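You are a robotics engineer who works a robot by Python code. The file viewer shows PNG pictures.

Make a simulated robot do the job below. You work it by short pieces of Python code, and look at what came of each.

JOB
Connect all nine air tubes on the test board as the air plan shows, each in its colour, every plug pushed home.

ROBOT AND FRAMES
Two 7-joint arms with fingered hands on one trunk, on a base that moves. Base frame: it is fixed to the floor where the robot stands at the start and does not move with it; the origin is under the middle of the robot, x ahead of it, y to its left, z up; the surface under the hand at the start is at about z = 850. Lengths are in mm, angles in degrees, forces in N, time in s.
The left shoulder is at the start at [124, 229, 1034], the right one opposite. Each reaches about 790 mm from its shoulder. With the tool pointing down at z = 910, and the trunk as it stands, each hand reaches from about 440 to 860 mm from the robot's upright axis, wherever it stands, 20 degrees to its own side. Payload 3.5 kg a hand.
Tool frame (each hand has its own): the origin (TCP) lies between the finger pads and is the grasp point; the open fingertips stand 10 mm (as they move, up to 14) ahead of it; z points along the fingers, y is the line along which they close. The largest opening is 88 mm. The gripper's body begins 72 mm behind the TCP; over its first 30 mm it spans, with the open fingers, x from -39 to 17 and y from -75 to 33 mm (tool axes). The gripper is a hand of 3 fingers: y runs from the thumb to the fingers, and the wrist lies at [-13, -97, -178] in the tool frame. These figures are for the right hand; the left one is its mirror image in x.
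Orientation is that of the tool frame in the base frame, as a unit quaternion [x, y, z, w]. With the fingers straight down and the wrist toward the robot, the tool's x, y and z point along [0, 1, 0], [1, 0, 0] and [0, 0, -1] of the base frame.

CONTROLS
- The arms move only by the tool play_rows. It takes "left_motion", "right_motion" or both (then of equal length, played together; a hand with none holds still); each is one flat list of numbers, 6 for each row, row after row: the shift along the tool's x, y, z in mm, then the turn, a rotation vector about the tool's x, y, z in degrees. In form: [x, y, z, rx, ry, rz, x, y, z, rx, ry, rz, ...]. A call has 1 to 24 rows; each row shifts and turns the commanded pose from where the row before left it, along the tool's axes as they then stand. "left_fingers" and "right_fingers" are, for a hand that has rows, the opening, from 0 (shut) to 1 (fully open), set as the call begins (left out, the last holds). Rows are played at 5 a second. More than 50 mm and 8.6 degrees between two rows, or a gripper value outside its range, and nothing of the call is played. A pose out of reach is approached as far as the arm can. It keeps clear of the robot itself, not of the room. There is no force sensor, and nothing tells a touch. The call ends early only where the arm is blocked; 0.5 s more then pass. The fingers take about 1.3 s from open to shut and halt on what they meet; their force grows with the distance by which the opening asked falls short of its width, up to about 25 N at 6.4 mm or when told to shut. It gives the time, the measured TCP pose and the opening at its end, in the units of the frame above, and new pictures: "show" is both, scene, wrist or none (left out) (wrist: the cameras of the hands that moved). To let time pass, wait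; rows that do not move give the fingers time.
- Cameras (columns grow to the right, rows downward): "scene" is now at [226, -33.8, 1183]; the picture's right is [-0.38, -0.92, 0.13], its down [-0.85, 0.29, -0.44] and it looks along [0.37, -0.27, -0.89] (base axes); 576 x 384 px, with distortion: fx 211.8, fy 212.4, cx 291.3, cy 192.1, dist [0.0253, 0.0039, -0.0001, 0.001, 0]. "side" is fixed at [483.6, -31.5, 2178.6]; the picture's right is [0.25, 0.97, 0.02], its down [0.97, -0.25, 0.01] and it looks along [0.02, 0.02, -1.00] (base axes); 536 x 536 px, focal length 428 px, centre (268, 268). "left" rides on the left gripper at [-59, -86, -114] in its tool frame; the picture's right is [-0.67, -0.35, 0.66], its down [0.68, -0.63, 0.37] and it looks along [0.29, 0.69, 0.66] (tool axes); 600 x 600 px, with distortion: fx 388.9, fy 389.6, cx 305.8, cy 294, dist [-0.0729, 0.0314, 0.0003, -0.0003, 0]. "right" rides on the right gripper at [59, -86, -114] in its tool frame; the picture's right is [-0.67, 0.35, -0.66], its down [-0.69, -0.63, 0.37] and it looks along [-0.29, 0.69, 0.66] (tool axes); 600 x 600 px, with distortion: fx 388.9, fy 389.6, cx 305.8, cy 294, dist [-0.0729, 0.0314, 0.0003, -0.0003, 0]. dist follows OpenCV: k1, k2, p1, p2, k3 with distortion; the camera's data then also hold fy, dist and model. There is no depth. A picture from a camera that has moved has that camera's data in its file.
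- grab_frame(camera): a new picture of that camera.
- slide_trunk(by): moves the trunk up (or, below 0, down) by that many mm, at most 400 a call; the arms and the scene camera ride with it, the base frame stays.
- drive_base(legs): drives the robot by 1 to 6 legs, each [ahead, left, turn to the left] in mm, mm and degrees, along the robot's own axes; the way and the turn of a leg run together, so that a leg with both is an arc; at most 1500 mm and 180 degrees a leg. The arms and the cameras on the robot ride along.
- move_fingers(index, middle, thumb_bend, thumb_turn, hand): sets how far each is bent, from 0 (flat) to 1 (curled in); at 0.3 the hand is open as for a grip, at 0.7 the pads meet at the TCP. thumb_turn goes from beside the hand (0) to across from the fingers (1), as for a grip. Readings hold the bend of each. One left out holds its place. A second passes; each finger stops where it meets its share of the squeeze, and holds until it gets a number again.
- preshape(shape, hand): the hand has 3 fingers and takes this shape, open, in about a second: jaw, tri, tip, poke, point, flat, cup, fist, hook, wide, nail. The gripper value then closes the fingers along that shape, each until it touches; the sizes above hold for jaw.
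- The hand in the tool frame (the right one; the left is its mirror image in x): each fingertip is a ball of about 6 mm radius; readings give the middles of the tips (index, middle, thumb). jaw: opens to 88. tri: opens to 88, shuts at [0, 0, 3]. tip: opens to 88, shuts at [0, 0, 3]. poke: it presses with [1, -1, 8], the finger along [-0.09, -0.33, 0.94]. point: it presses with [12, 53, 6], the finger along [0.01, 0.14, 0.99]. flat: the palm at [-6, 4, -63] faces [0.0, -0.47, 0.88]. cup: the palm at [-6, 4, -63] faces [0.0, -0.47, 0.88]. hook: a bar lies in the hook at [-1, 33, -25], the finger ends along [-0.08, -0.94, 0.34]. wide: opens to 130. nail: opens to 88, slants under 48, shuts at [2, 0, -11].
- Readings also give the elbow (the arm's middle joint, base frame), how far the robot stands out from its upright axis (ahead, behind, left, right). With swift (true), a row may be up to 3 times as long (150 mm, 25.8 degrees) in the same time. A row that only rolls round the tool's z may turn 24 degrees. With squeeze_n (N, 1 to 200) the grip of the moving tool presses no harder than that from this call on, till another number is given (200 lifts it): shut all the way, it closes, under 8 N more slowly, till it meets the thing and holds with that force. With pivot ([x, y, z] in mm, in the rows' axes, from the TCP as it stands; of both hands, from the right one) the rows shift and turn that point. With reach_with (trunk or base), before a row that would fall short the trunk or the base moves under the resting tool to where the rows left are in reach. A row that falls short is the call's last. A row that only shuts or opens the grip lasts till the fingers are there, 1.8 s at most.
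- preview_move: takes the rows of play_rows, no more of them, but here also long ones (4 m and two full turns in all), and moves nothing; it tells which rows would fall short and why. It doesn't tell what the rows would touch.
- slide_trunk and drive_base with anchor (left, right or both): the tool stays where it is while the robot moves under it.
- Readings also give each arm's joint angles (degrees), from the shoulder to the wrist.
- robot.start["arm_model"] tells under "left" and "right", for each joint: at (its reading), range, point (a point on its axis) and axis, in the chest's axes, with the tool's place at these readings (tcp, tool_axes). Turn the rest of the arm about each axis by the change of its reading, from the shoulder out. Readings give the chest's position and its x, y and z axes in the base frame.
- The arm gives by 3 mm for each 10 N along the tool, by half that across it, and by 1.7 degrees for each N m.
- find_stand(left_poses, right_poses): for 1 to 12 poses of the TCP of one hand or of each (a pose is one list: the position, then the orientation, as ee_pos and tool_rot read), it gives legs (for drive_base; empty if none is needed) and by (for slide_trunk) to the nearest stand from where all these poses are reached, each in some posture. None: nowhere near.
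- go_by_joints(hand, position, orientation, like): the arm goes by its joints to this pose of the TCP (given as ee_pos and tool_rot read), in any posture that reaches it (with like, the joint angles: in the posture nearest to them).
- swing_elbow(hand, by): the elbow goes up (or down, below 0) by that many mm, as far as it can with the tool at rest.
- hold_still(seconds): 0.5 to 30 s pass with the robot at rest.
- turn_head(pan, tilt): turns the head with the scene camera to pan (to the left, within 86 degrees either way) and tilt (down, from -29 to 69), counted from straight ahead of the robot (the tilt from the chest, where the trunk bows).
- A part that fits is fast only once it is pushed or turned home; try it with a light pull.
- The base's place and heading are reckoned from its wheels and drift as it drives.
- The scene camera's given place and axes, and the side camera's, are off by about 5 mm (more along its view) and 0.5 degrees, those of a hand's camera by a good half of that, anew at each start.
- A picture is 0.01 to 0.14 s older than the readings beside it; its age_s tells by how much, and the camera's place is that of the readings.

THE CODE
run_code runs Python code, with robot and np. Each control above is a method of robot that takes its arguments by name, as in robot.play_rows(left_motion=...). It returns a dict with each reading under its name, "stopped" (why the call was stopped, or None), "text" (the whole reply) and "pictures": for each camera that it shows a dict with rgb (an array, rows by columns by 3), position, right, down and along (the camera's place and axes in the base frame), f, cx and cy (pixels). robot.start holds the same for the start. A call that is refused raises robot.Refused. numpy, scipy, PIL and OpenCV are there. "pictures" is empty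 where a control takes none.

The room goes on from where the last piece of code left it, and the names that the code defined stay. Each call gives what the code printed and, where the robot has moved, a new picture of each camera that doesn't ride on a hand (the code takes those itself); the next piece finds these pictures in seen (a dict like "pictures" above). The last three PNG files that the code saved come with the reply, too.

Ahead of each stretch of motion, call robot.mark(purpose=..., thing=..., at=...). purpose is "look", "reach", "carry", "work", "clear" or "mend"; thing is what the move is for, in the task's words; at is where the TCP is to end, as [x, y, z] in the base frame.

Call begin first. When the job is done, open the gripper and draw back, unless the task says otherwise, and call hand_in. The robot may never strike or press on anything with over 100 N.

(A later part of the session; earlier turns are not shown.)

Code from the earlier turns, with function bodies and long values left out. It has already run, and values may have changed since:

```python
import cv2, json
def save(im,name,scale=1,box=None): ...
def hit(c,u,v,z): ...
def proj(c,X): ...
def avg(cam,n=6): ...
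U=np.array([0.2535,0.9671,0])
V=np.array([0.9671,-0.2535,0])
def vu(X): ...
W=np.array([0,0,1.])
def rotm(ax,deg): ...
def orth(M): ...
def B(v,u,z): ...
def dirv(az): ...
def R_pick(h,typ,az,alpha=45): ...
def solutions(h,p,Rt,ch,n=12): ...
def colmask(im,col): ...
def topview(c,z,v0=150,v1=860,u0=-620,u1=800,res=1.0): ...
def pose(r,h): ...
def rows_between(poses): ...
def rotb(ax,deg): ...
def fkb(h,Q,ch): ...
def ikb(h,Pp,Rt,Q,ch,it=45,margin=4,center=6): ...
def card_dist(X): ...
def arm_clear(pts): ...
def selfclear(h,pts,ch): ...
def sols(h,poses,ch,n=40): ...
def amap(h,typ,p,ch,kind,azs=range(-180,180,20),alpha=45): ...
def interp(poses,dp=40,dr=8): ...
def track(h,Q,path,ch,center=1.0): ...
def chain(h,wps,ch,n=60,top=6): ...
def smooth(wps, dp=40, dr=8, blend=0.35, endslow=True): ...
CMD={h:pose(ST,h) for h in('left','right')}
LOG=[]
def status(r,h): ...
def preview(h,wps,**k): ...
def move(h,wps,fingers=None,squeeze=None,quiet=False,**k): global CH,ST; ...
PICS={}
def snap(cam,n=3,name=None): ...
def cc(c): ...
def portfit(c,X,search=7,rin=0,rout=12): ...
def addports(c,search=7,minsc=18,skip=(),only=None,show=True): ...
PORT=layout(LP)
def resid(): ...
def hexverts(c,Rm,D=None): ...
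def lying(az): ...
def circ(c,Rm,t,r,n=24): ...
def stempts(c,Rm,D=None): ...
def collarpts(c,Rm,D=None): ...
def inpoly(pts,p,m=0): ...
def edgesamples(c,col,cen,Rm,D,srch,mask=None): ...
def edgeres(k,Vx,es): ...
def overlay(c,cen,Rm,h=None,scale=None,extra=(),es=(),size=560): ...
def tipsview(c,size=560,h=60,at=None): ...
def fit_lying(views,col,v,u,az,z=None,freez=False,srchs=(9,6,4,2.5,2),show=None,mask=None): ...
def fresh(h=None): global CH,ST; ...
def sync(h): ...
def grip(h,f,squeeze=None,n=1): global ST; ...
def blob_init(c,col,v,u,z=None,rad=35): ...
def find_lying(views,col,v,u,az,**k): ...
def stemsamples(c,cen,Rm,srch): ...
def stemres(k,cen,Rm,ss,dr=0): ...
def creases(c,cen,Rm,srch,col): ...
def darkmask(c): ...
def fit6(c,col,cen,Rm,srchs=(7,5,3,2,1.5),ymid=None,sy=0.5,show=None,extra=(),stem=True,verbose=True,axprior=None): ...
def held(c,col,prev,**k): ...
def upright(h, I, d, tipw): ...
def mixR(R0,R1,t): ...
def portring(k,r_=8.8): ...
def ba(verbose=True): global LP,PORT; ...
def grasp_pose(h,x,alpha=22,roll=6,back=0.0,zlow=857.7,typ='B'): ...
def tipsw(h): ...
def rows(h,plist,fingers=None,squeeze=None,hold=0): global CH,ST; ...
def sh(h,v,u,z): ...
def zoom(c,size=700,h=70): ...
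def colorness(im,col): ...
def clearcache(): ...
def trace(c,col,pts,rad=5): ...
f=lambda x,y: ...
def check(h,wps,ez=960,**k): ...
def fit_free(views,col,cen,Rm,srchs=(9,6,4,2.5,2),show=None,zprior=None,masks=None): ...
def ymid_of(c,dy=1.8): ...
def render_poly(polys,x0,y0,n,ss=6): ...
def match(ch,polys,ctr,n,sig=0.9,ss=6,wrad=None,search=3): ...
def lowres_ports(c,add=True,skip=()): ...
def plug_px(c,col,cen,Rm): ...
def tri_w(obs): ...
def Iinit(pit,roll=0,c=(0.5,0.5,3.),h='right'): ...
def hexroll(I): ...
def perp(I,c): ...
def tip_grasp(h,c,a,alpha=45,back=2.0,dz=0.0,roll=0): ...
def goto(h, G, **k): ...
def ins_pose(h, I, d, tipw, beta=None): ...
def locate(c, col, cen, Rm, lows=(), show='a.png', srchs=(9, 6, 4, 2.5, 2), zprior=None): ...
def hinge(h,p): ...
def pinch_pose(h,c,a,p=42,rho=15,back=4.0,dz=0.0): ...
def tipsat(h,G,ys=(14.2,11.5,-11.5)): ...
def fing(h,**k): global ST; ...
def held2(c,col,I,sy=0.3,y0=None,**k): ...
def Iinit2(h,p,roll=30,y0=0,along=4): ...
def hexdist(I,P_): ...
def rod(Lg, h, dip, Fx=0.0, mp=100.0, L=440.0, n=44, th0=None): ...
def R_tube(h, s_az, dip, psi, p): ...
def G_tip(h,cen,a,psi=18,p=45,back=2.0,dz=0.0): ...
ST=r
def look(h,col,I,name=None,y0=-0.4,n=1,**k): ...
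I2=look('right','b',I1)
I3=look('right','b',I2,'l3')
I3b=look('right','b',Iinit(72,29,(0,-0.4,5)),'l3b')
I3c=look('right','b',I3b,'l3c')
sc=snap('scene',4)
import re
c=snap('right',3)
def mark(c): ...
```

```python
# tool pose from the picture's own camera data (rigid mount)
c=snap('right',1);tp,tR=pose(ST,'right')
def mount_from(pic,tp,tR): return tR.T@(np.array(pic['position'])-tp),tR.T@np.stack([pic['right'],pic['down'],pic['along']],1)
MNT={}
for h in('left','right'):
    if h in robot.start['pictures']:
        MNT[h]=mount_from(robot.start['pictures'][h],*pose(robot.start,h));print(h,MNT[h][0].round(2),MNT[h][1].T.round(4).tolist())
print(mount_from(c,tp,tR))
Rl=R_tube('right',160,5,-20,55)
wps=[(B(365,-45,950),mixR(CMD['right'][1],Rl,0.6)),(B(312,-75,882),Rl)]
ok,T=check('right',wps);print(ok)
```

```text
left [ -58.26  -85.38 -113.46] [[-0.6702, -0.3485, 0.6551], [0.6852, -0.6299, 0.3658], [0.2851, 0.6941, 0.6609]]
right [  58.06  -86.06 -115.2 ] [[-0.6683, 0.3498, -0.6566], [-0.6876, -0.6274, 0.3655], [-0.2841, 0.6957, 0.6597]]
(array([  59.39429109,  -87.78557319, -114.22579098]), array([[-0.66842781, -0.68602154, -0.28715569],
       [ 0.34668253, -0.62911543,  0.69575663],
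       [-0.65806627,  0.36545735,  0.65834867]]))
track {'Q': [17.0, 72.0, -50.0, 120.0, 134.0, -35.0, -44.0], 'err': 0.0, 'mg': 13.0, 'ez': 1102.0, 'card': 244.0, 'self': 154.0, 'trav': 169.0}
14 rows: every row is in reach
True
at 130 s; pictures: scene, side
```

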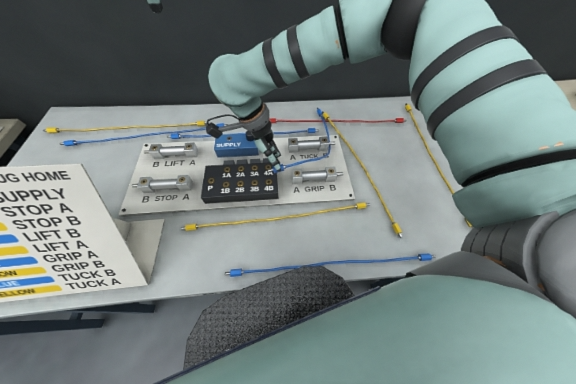

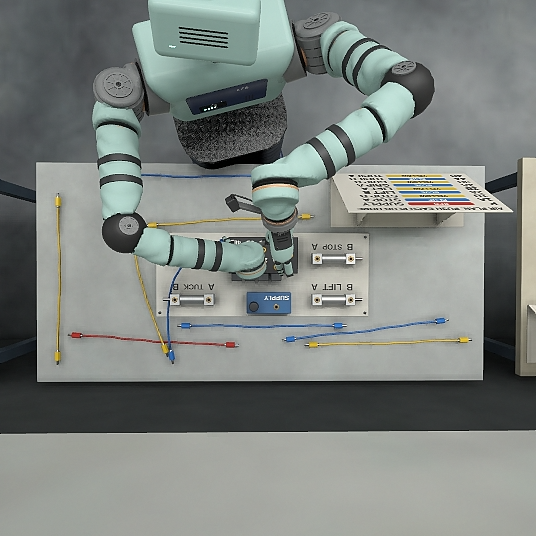

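```python
Mx=np.diag([-1.,1,1])
Mr=orth((MNT['right'][1]+Mx@MNT['left'][1]@Mx+mount_from(c,tp,tR)[1])/3)
MOUNT={'right':(np.array([59.,-86,-114]),Mr),'left':(np.array([-59.,-86,-114]),Mx@Mr@Mx)}
def tool_of(c):
    m,M=MOUNT[c['cam']];R=orth(np.stack([c['right'],c['down'],c['along']],1))@M.T;return np.array(c['position'])-R@m,R
def snap(cam,n=3,name=None):
    c=avg(cam,n);c['cam']=cam
    if cam in('left','right'): c['tool']=tool_of(c);c['tips']=np.array(ST[cam+'_fingertips'])
    if name: PICS[name]=c
    return c
BOX={'table':(175,845,-590,795,851),'board':(386,642,-220,440,861.3),'manifold':(401,533,5,213,896.5),'supply':(568,636,60,192,900),'knob':(595,627,66,98,921),
 'grip':(449,479,-195,-39,894.6),'tuck':(574,604,-195,-39,894.6),'stop':(449,479,258,415,894.6),'lift':(574,604,258,415,894.6)}
PLUGGED={}
def handspheres(h,op=0.0):
    e=op*44;S=[]
    def seg(n,a,b,r0,r1,k=4):
        for t in np.linspace(0,1,k): S.append((n,*(np.array(a)*(1-t)+np.array(b)*t),r0*(1-t)+r1*t))
    for n,x0,x1 in(('index',5,10),('middle',-9,-14)):
        seg(n,(x0,11+e,3),((x0+x1)/2,32+e*.5,-36),6,9);seg(n,((x0+x1)/2,32+e*.5,-36),(x1,24,-72),9,11,3)
    seg('thumb',(0,-11-e,2),(0,-24-e*.6,-24),6,9,3);seg('thumb',(0,-24-e*.6,-24),(2,-32-e*.2,-55),9,14,3);seg('thumb',(2,-32-e*.2,-55),(2,-38,-90),14,19,3)
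    for x in(-29,-11,7): seg('palm',(x,22,-82),(x,-65,-114),10,10,6)
    seg('wrist',(-12,-65,-135),(-13,-97,-178),34,48,3)
    seg('camera',(59,-86,-114),(66,-103,-130),20,22,2)
    A=np.array([s[1:] for s in S],float)
    if h=='left': A[:,0]*=-1
    return [s[0] for s in S],A
def clear(h,P,op=0.0,top=3,skip=()):
    N,A=handspheres(h,op);X=P[0]+A[:,:3]@P[1].T;v,u,z=X@V,X@U,X[:,2];out={}
    bx=dict(BOX)
    for k in PLUGGED:
        q=vu(PORT[k]);bx['plug'+k]=(q[0]-7,q[0]+7,q[1]-7,q[1]+7,q[2]+35)
    for k,(v0,v1,u0,u1,zt) in bx.items():
        if k in skip: continue
        dv=np.maximum(np.maximum(v0-v,v-v1),0);du=np.maximum(np.maximum(u0-u,u-u1),0);dz=z-zt
        d=np.where((dv==0)&(du==0),dz,np.sqrt(dv**2+du**2+np.maximum(dz,0)**2))-A[:,3]
        for n,x in zip(N,d): out[(n,k)]=min(out.get((n,k),1e9),x)
    return [(k[0]+'/'+k[1],round(float(x),1)) for k,x in sorted(out.items(),key=lambda t:t[1])[:top]]
print(clear('right',(B(312,-75,860),Rl),top=8))
robot.mark(purpose='mend',thing='blue tube, plug back to the table for a firmer grip',at=B(312,-75,861).tolist())
move('right',wps)
c=snap('right',1);sc=snap('scene',1)
save(zoom(c),'a.png');save(c,'c.png',1.3);save(sc,'b.png',5,(230,90,380,260))
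```

```text
[('thumb/table', -2.4), ('middle/table', 0.1), ('index/table', 6.6), ('middle/board', 44.1), ('palm/board', 50.6), ('wrist/board', 53.2), ('palm/table', 56.5), ('wrist/table', 57.5)]
right vu [313.1 -75.  882.6] meas-cmd(vu) [ 1.2 -0.1  0.6] rot [-0.1 -0.3  0.3] w 9.1 q [ 21  74 -54 121 138 -31 -48] elbow [ 244.2 -472.4 1116.6] t 133.4 stopped: None
at 135 s; pictures: scene, side, a.png, c.png, b.png
```

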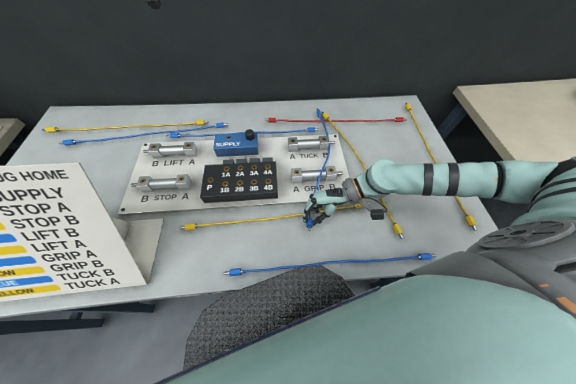

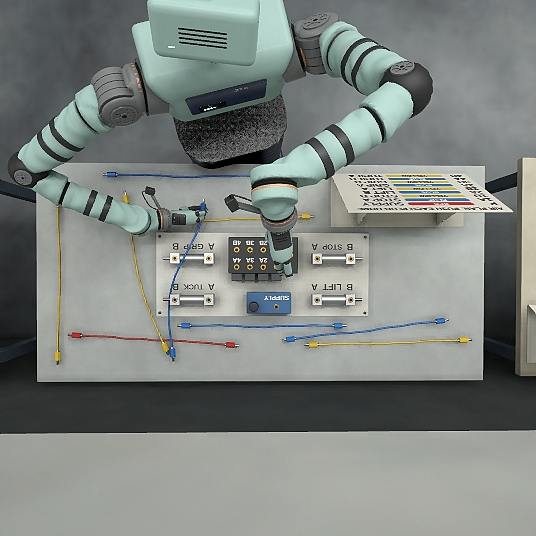

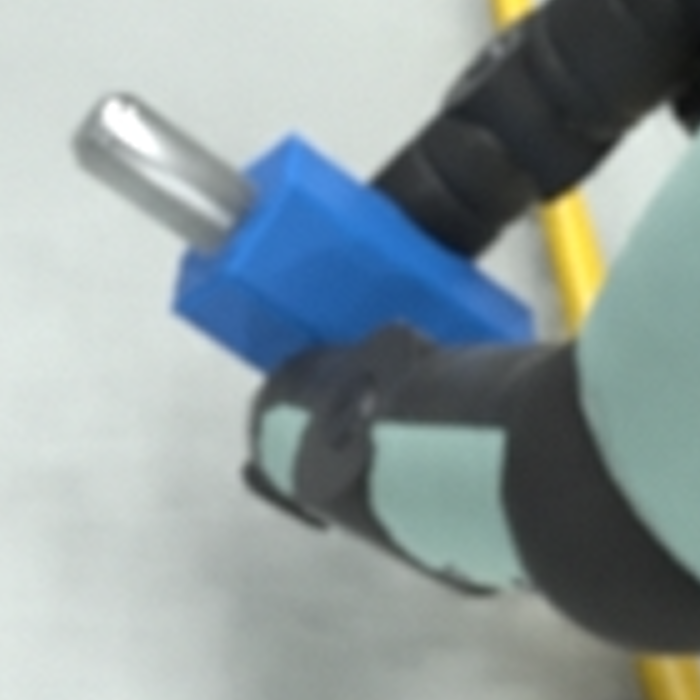

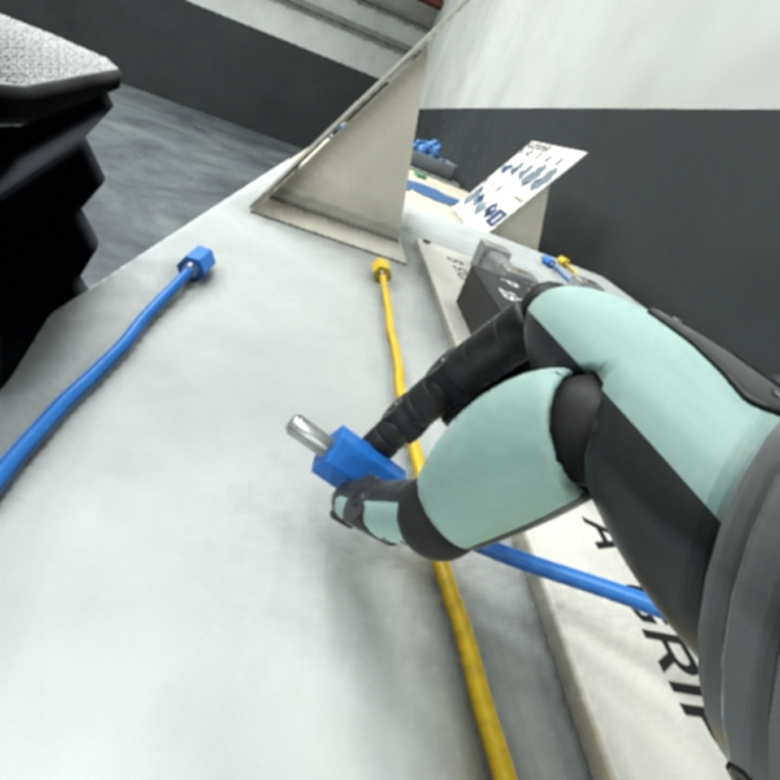

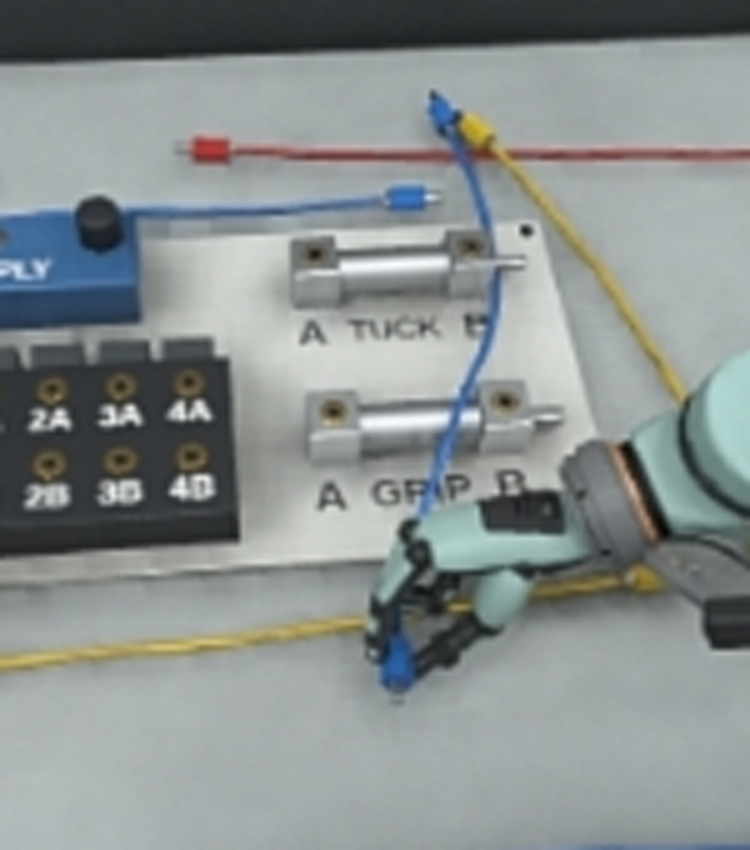

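```python
move('right',[(B(311,-75,863.5),Rl)],dp=15)
move('right',[(B(311,-75,866),Rl)],fingers=0.28)
move('right',[(B(322,-92,905),Rl)])
ST=robot.preshape(shape='jaw',hand='right');print(ST['right_fingertips'])
c=snap('right',3,'m1');sc=snap('scene',3);sd=snap('side',3)
save(c,'c.png',1.3);save(topview(cc(sd),857,250,820,-350,100,0.7),'b.png')
```

```text
right vu [311.4 -75.  864.8] meas-cmd(vu) [ 0.6 -0.1  1.3] rot [ 0.  -0.2 -0. ] w 10.9 q [ 20  72 -54 119 137 -32 -49] elbow [ 239.1 -468.1 1099.9] t 135.3 stopped: None
right vu [312.9 -75.2 865.4] meas-cmd(vu) [ 2.1 -0.2 -0.6] rot [ 0.  -0.2 -0. ] w 13.1 q [ 20  72 -54 119 137 -32 -49] elbow [ 240.6 -469.8 1100. ] t 136.0 stopped: None
right vu [322.9 -90.4 905.8] meas-cmd(vu) [1.1 1.5 0.8] rot [ 0.1 -0.3  0.2] w 26.1 q [ 20  78 -50 122 143 -34 -48] elbow [ 238.4 -483.3 1139. ] t 137.2 stopped: None
[[1.9, 48.4, 3.2], [-9.0, 46.1, 4.6], [0.5, -50.0, 1.0]]
at 138 s; pictures: scene, side, c.png, b.png
```

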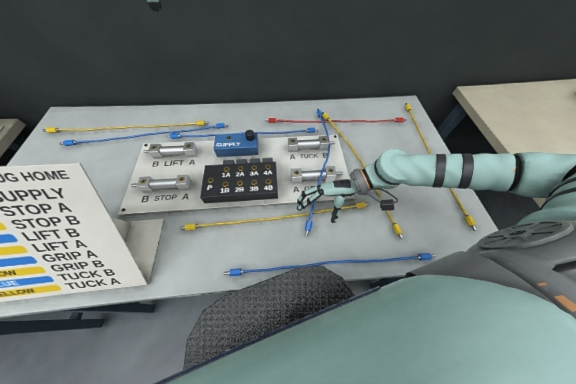

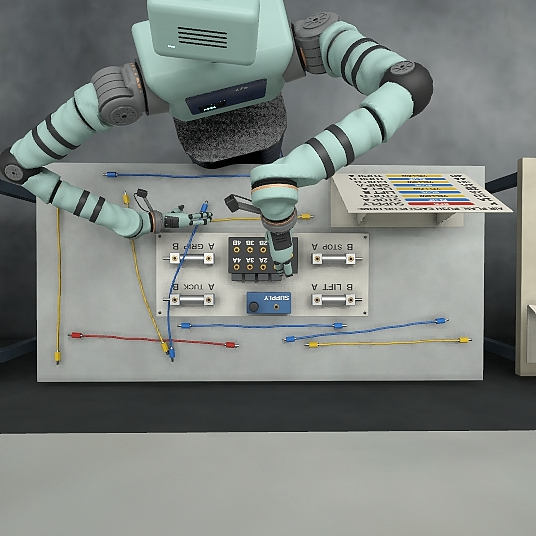

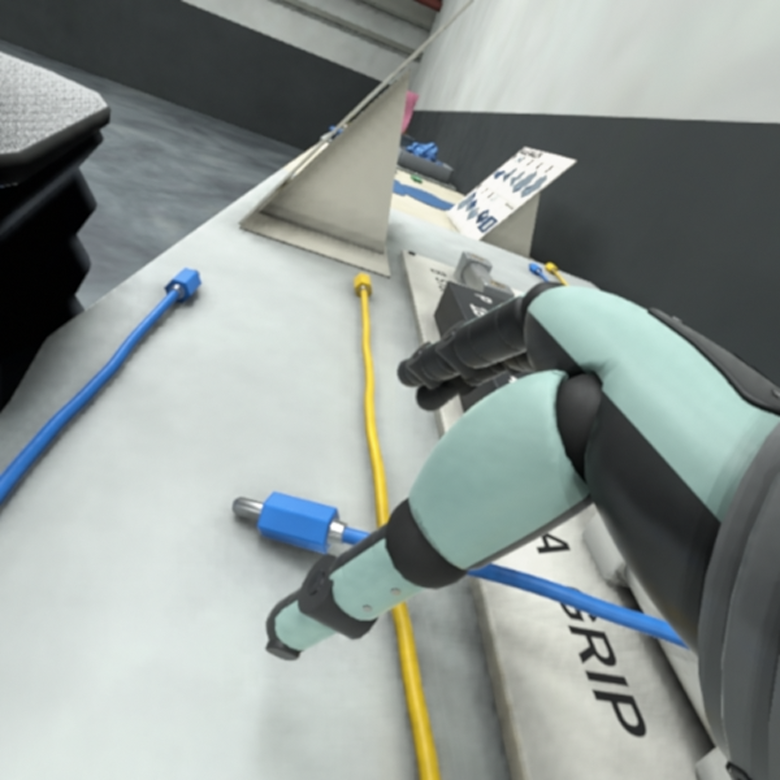

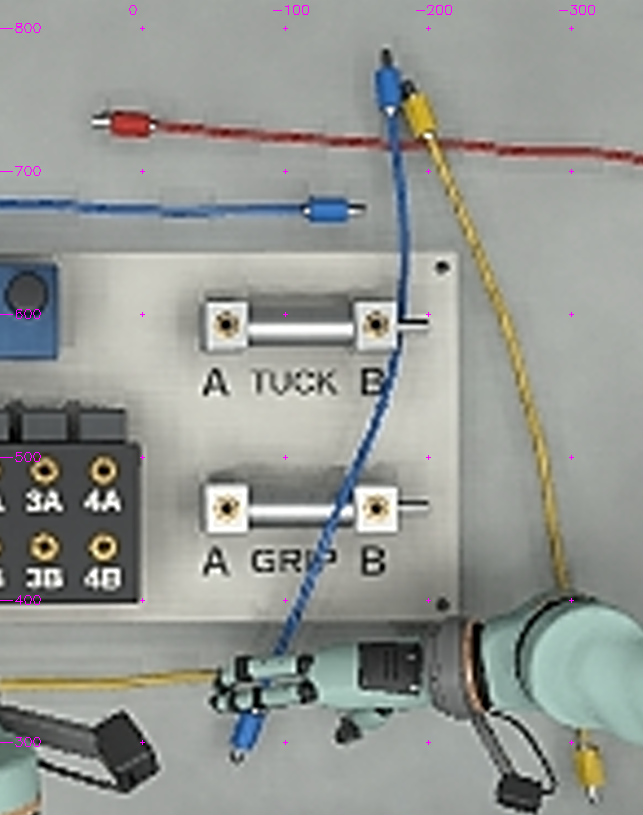

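```python
X0=hit(cc(c),298/1.3,520/1.3,860) if True else None
print(vu(X0))
R0=lying(158);R0=rotm(np.cross(W,dirv(158)),10)@R0
cen,Rm=locate(c,'b',X0,R0,lows=(sd,sc))
a=Rm[:,2]
print('lowest body vertex',hexverts(cen,Rm)[:,2].min().round(1),'stem tip low',(cen+a*27.2)[2]-3)
```

```text
[309.2 -69.9 860. ]
plug [309.2 -73.3 862.8] az 161.4 dip 14.2 tip [284.2 -64.9 856.1] 93 0.18
  used scene 0.99 [-0.19 -0.51]
  -> [309.5 -73.1 862.8] [0.4 0.6 0.7] corner tilt 1
lowest body vertex 852.5 stem tip low 853.1541139269781
at 138 s; pictures: a.png
```

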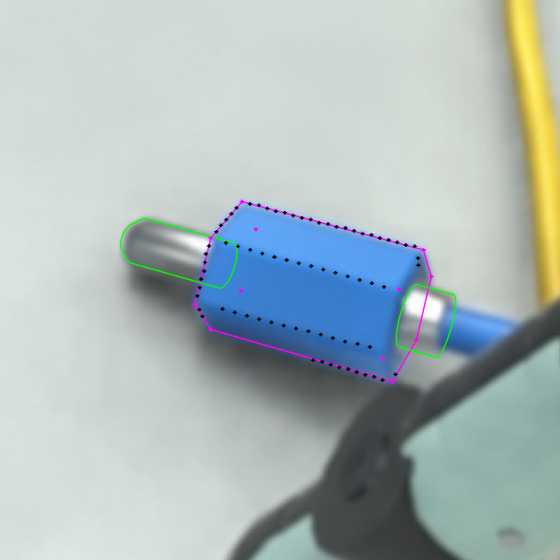

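```python
def R_gr(h,typ,a,psi,p):
    # tool axes for plug axis a; psi>0 rolls the thumb up; p is the angle between plug axis and tool z
    az=np.degrees(np.arctan2(a@U,a@V));dip=np.degrees(np.arcsin(-a[2]));s=dirv(az)
    R=R_pick(h,typ,az,90-p);sg=1 if (h=='right')==(typ=='B') else -1
    return rotm(np.cross(W,s),dip)@rotm(s,psi*sg)@R
def G_jaw(h,typ,cen,a,psi=-22,p=55,back=2.5,dz=0.):
    mx=1 if h=='right' else -1;R=R_gr(h,typ,a,psi,p);return cen-a*back+dz*W-R@np.array([-2.*mx,0,2.6]),R
cen=cen-W*1.0
G=G_jaw('right','B',cen,a,-22,55)
for n,o in(('index',(5,17.9,3)),('middle',(-9,18.5,3)),('thumb',(0,-17.9,2.2))): print(n,vu(G[0]+G[1]@np.array(o)))
print(clear('right',G,0.15,5))
robot.mark(purpose='reach',thing='blue tube plug',at=G[0].tolist())
move('right',[(G[0]-G[1][:,2]*22,G[1])],fingers=0.27,dp=10)
c=snap('right',2,'m2');print(ST['right_fingertips'])
save(zoom(c),'b.png')
cen2,Rm2=fit_free([PICS['m1'],c],'b',cen,Rm,srchs=(4,2.5,2),show='a.png')
```

```text
index [308.8 -56.9 870.8]
middle [322.2 -57.6 866.6]
thumb [306.3 -90.2 856.9]
[('thumb/table', 0.2), ('middle/table', 9.3), ('index/table', 13.7), ('middle/board', 54.0), ('thumb/board', 66.5)]
right vu [317.  -82.3 885.4] meas-cmd(vu) [0.9 1.5 0.8] rot [-0.  -0.1 -0.1] w 25.5 q [ 20  77 -53 124 131 -28 -52] elbow [ 236.8 -479.6 1126.3] t 139.5 stopped: None
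[[4.7, 18.5, 4.3], [-8.6, 18.6, 2.4], [-0.3, -20.8, 3.3]]
plug [309.2 -73.3 862.7] az 165.1 dip 11.2 tip [283.5 -66.4 857.4] 174 0.32
at 139 s; pictures: scene, side, b.png, a.png
```

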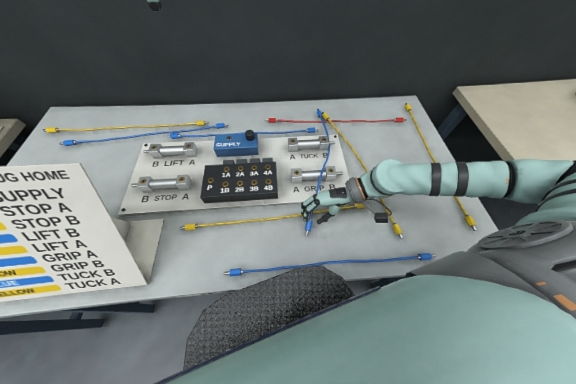

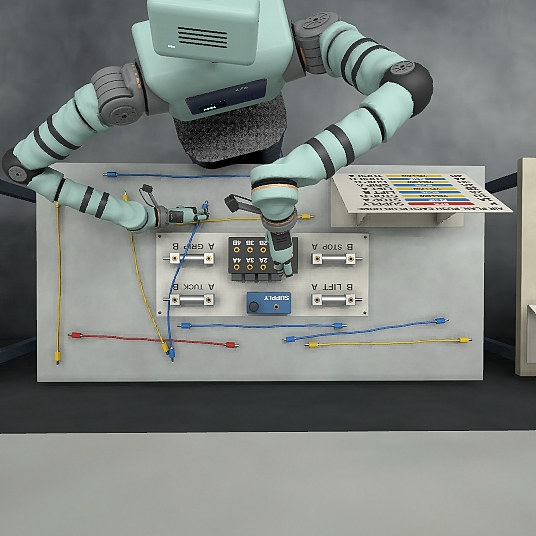

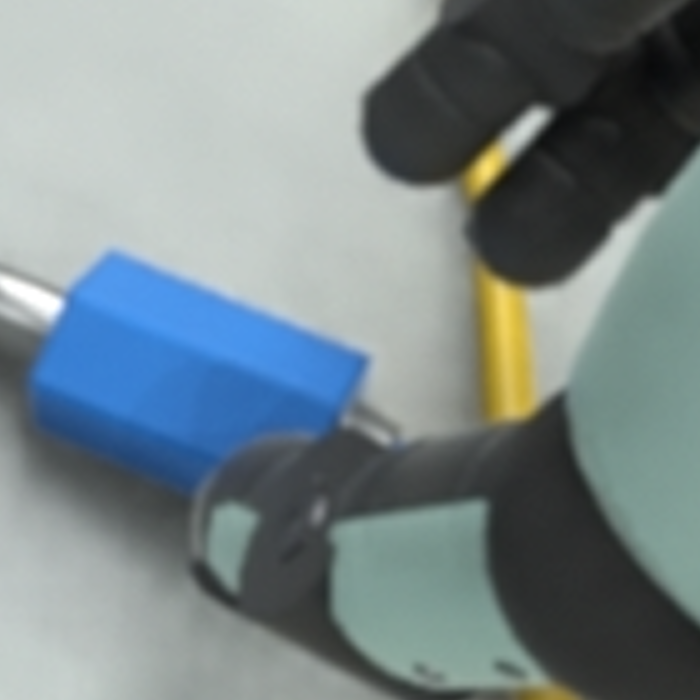

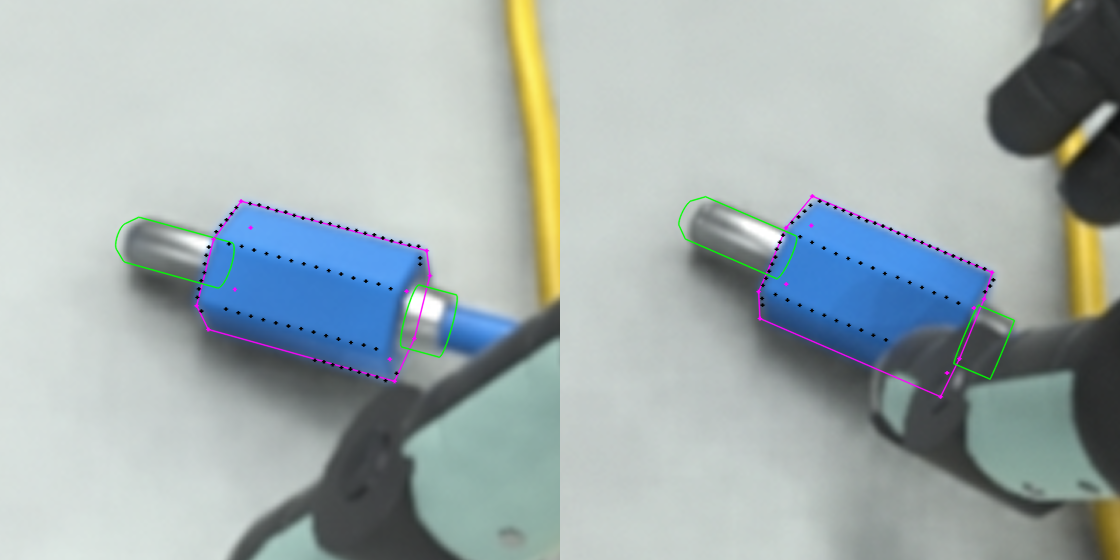

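```python
goto('right',G,dp=14)
print('target',vu(G[0]));c0=snap('right',1,'m3')
grip('right',0,25)
c=snap('right',2,'m4')
save(np.hstack([zoom(c0),zoom(c)]),'b.png')
tp,tR=c['tool'];J=fit6(c,'b',cen,Rm,show='a.png')
```

```text
right vu [310.  -74.9 865.4] meas-cmd(vu) [0.3 1.4 0.8] rot [-0.1 -0.2 -0.1] w 24.2 q [ 20  74 -55 123 128 -26 -52] elbow [ 237.9 -470.2 1110.3] t 140.3 stopped: None
target [310.6 -74.8 865.4]
right vu [309.8 -74.7 864. ] meas-cmd(vu) [ 0.1  1.7 -0.6] rot [-0.1 -0.2 -0.1] w 9.3 q [ 20  73 -55 123 128 -26 -52] elbow [ 237.7 -469.7 1108.6] t 141.8 stopped: None
[[4.8, 10.1, 4.4], [-8.7, 11.3, 2.9], [1.1, -11.2, 2.4]] [0.66, 0.66, 0.64, 1.0]
in hand: centre [-0.3 -0.4  5.2] axis pitch 56.0 yaw 3.0 tip [22.3  1.  20.4] n 32 15 18 med 0.25 dr 0.14 | world tilt 77.9
at 142 s; pictures: scene, side, b.png, a.png
```

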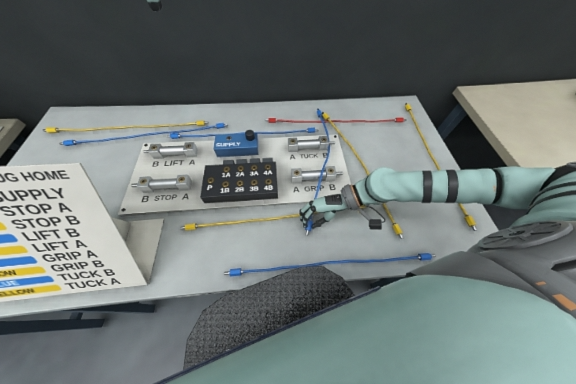

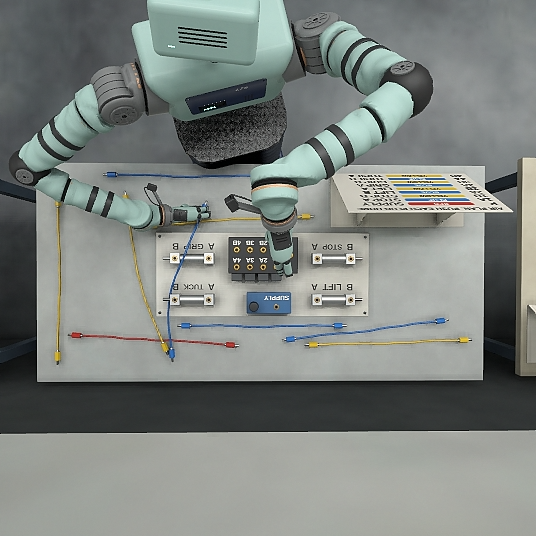

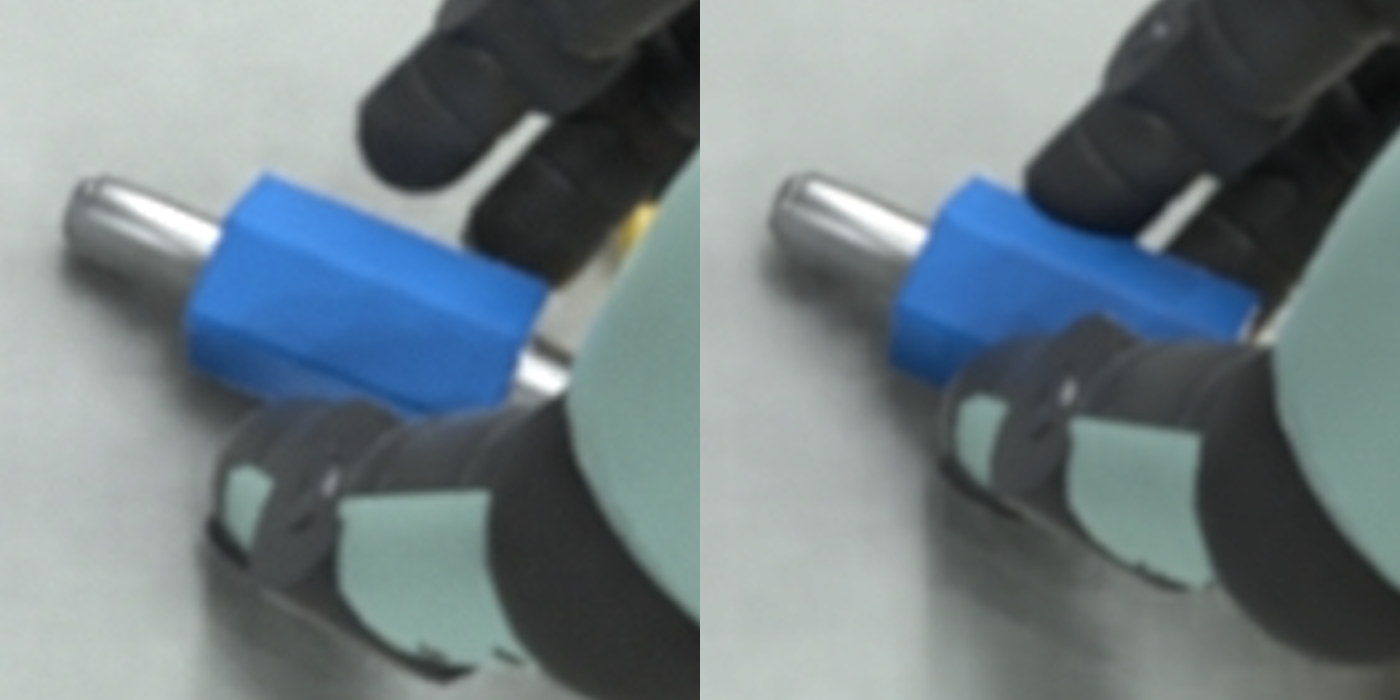

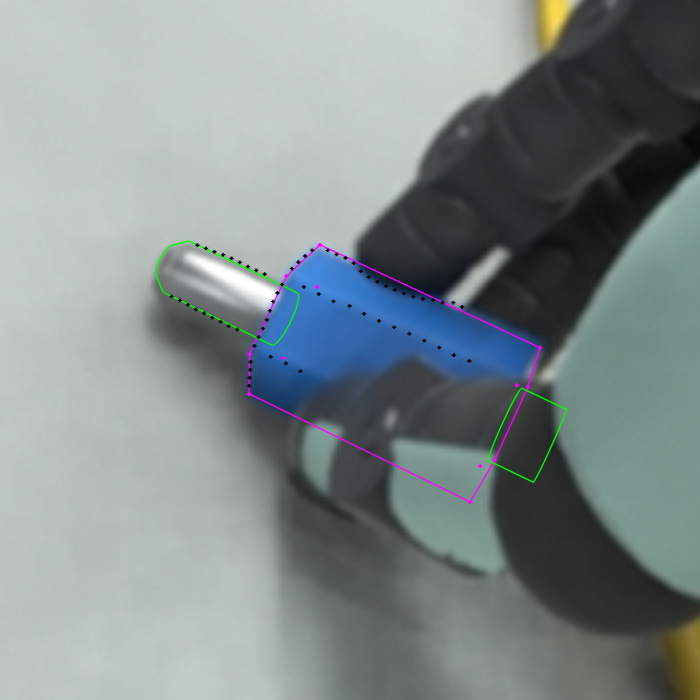

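```python
I=J
for d in(-36,-15,10):
    H=upright('right',I,d,PORT['4A']+W*28);F=upright('right',I,d,PORT['4A']-W*14)
    wps=[(G[0]+B(0,0,55),mixR(G[1],H[1],0.15)),(B(420,-15,985),mixR(G[1],H[1],0.7)),H]
    print(d,clear('right',F,top=5));ok,T=check('right',wps)
```

```text
-36 [('index/manifold', 3.5), ('thumb/manifold', 9.4), ('middle/manifold', 15.1), ('index/board', 38.7), ('thumb/board', 44.6)]
track {'Q': [23.0, 4.0, -36.0, 114.0, -1.0, -101.0, 5.0], 'err': 10.0, 'mg': 4.0, 'ez': 907.0, 'card': 239.0, 'self': -45.0, 'trav': 257.0}
12 rows: every row is in reach
-15 [('index/manifold', 3.5), ('thumb/manifold', 9.4), ('middle/manifold', 15.1), ('index/board', 38.7), ('thumb/board', 44.6)]
track {'Q': [17.0, 11.0, -30.0, 122.0, 15.0, -84.0, -20.0], 'err': 3.0, 'mg': 4.0, 'ez': 909.0, 'card': 301.0, 'self': 12.0, 'trav': 229.0}
11 rows: every row is in reach
10 [('index/manifold', 3.5), ('thumb/manifold', 9.4), ('middle/manifold', 15.1), ('index/board', 38.7), ('thumb/grip', 42.2)]
track {'Q': [43.0, 54.0, -57.0, 124.0, 29.0, -52.0, -4.0], 'err': 0.0, 'mg': 6.0, 'ez': 1075.0, 'card': 366.0, 'self': 123.0, 'trav': 104.0}
11 rows: every row is in reach
at 142 s; pictures: scene, side
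```

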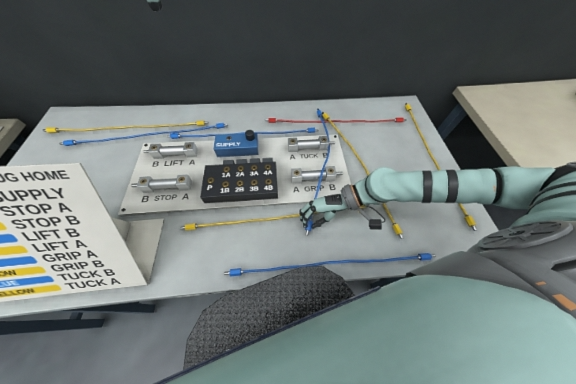

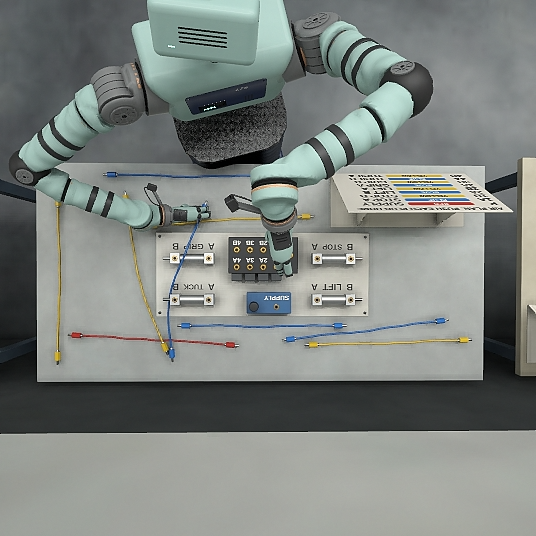

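```python
d=22
H=upright('right',I,d,PORT['4A']+W*28);F=upright('right',I,d,PORT['4A']-W*14)
wps=[(G[0]+B(0,0,55),mixR(G[1],H[1],0.15)),(B(425,-15,985),mixR(G[1],H[1],0.7)),H]
print(d,clear('right',F,top=6));ok,T=check('right',wps);assert ok and T['ez'][0]>1000
robot.mark(purpose='carry',thing='blue tube, plug to port 4A',at=F[0].tolist())
move('right',wps,dp=30,dr=7)
c=snap('right',2,'m5');sc=snap('scene',1)
J=held(c,'b',I,show='a.png');save(c,'c.png',1.3);save(sc,'b.png',5,(230,70,380,240))
```

```text
22 [('index/manifold', 3.5), ('thumb/manifold', 9.4), ('middle/manifold', 15.1), ('camera/grip', 38.4), ('thumb/grip', 38.5), ('index/board', 38.7)]
track {'Q': [43.0, 58.0, -56.0, 121.0, 44.0, -36.0, -30.0], 'err': 0.0, 'mg': 9.0, 'ez': 1090.0, 'card': 391.0, 'self': 140.0, 'trav': 83.0}
12 rows: every row is in reach
right vu [486.4  30.6 955.7] meas-cmd(vu) [0.8 2.1 1.3] rot [ 0.1  0.  -0.1] w 8.5 q [ 46  60 -60 122  40 -35 -23] elbow [ 335.9 -390.4 1107.9] t 144.9 stopped: None
in hand: centre [-1.4 -1.7  4.3] axis pitch 41.5 yaw 11.8 tip [16.3  3.9 24.3] n 15 2 8 med 0.25 dr 0.07 | world tilt 16.7
at 146 s; pictures: scene, side, a.png, c.png, b.png
```

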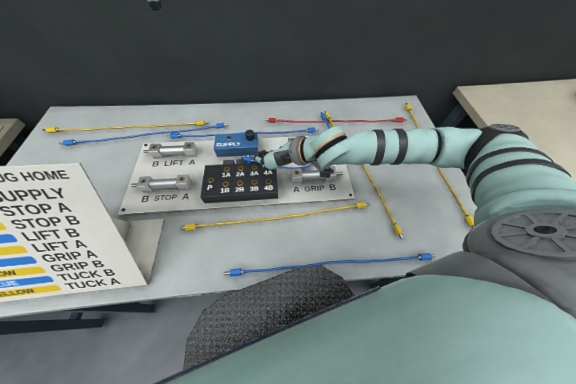

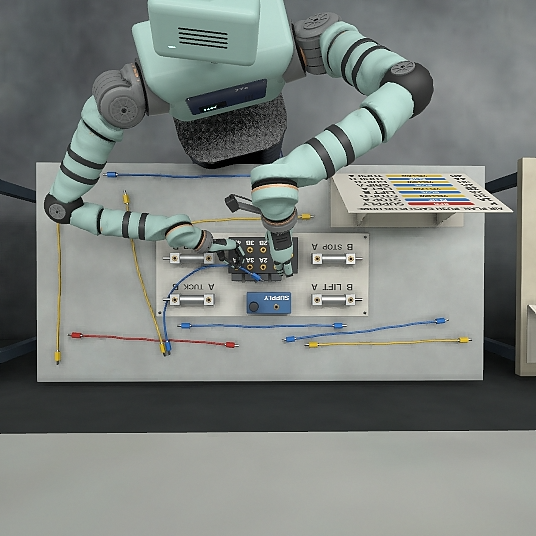

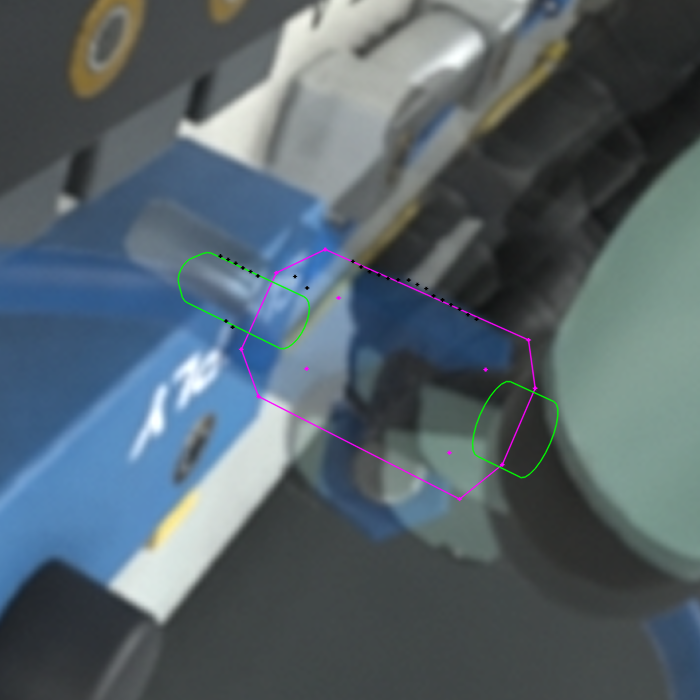

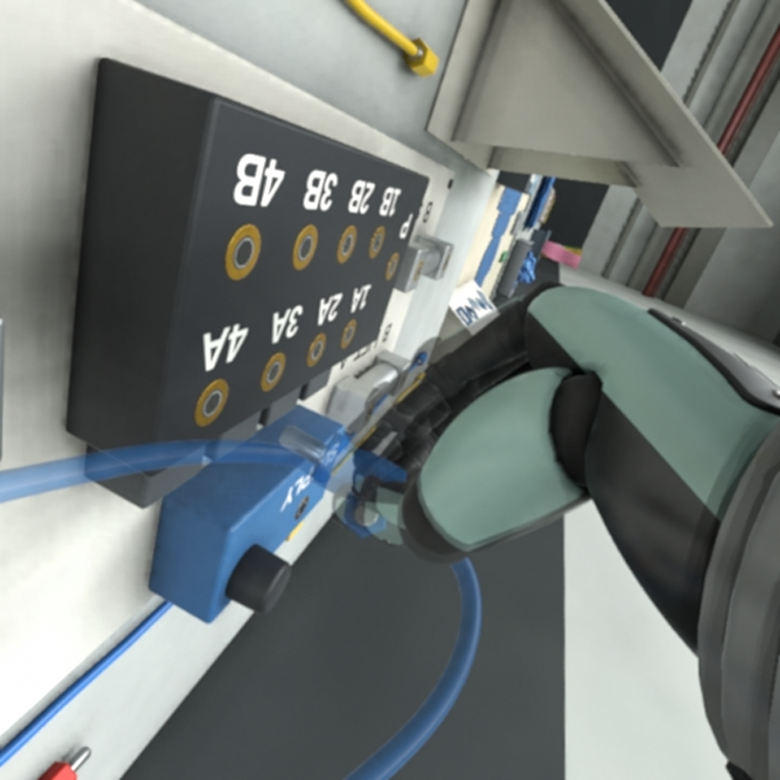

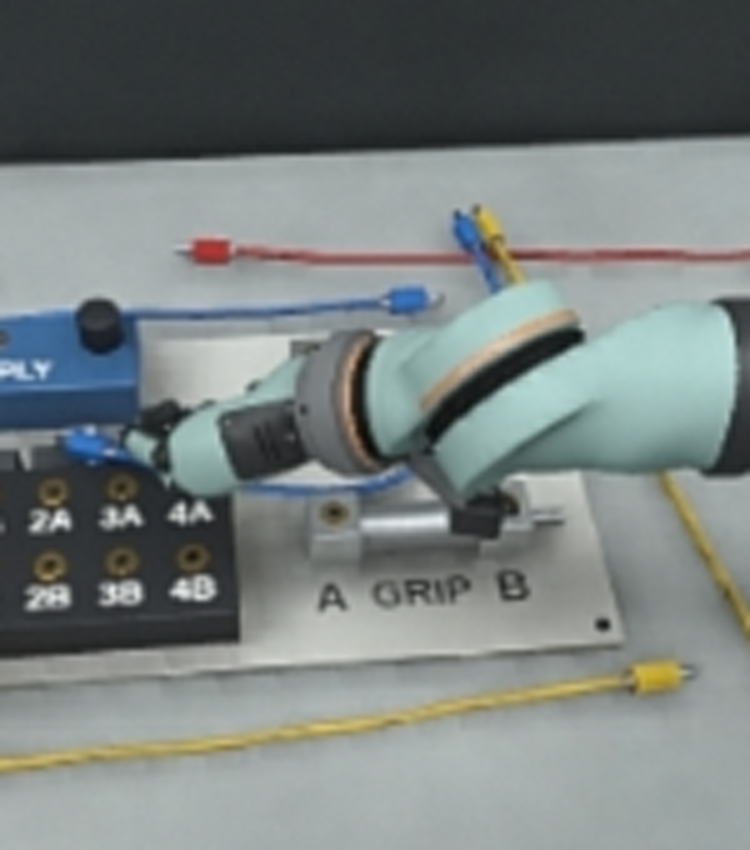

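```python
c=snap('right',3,'m6');sc=snap('scene',3);sd=snap('side',3)
# recover the first of the two averaged frames
A1=np.clip(2*np.array(PICS['m5']['rgb']).astype(float)-np.array(c['rgb']).astype(float),0,255).astype(np.uint8)
d1=dict(PICS['m5']);d1['rgb']=A1
save(np.hstack([zoom(PICS['m4']),zoom(d1)]),'a.png');save(np.hstack([A1,c['rgb']]),'c.png',1.3)
save(topview(cc(sd),890,380,820,-320,250,0.6),'b.png')
print(ST['right_fingertips'],ST['right_bend'])
```

```text
[[5.0, 9.1, 3.2], [-10.1, 9.2, 3.2], [-0.7, -12.0, 2.2]] [0.67, 0.67, 0.64, 1.0]
at 146 s; pictures: a.png, c.png, b.png
```

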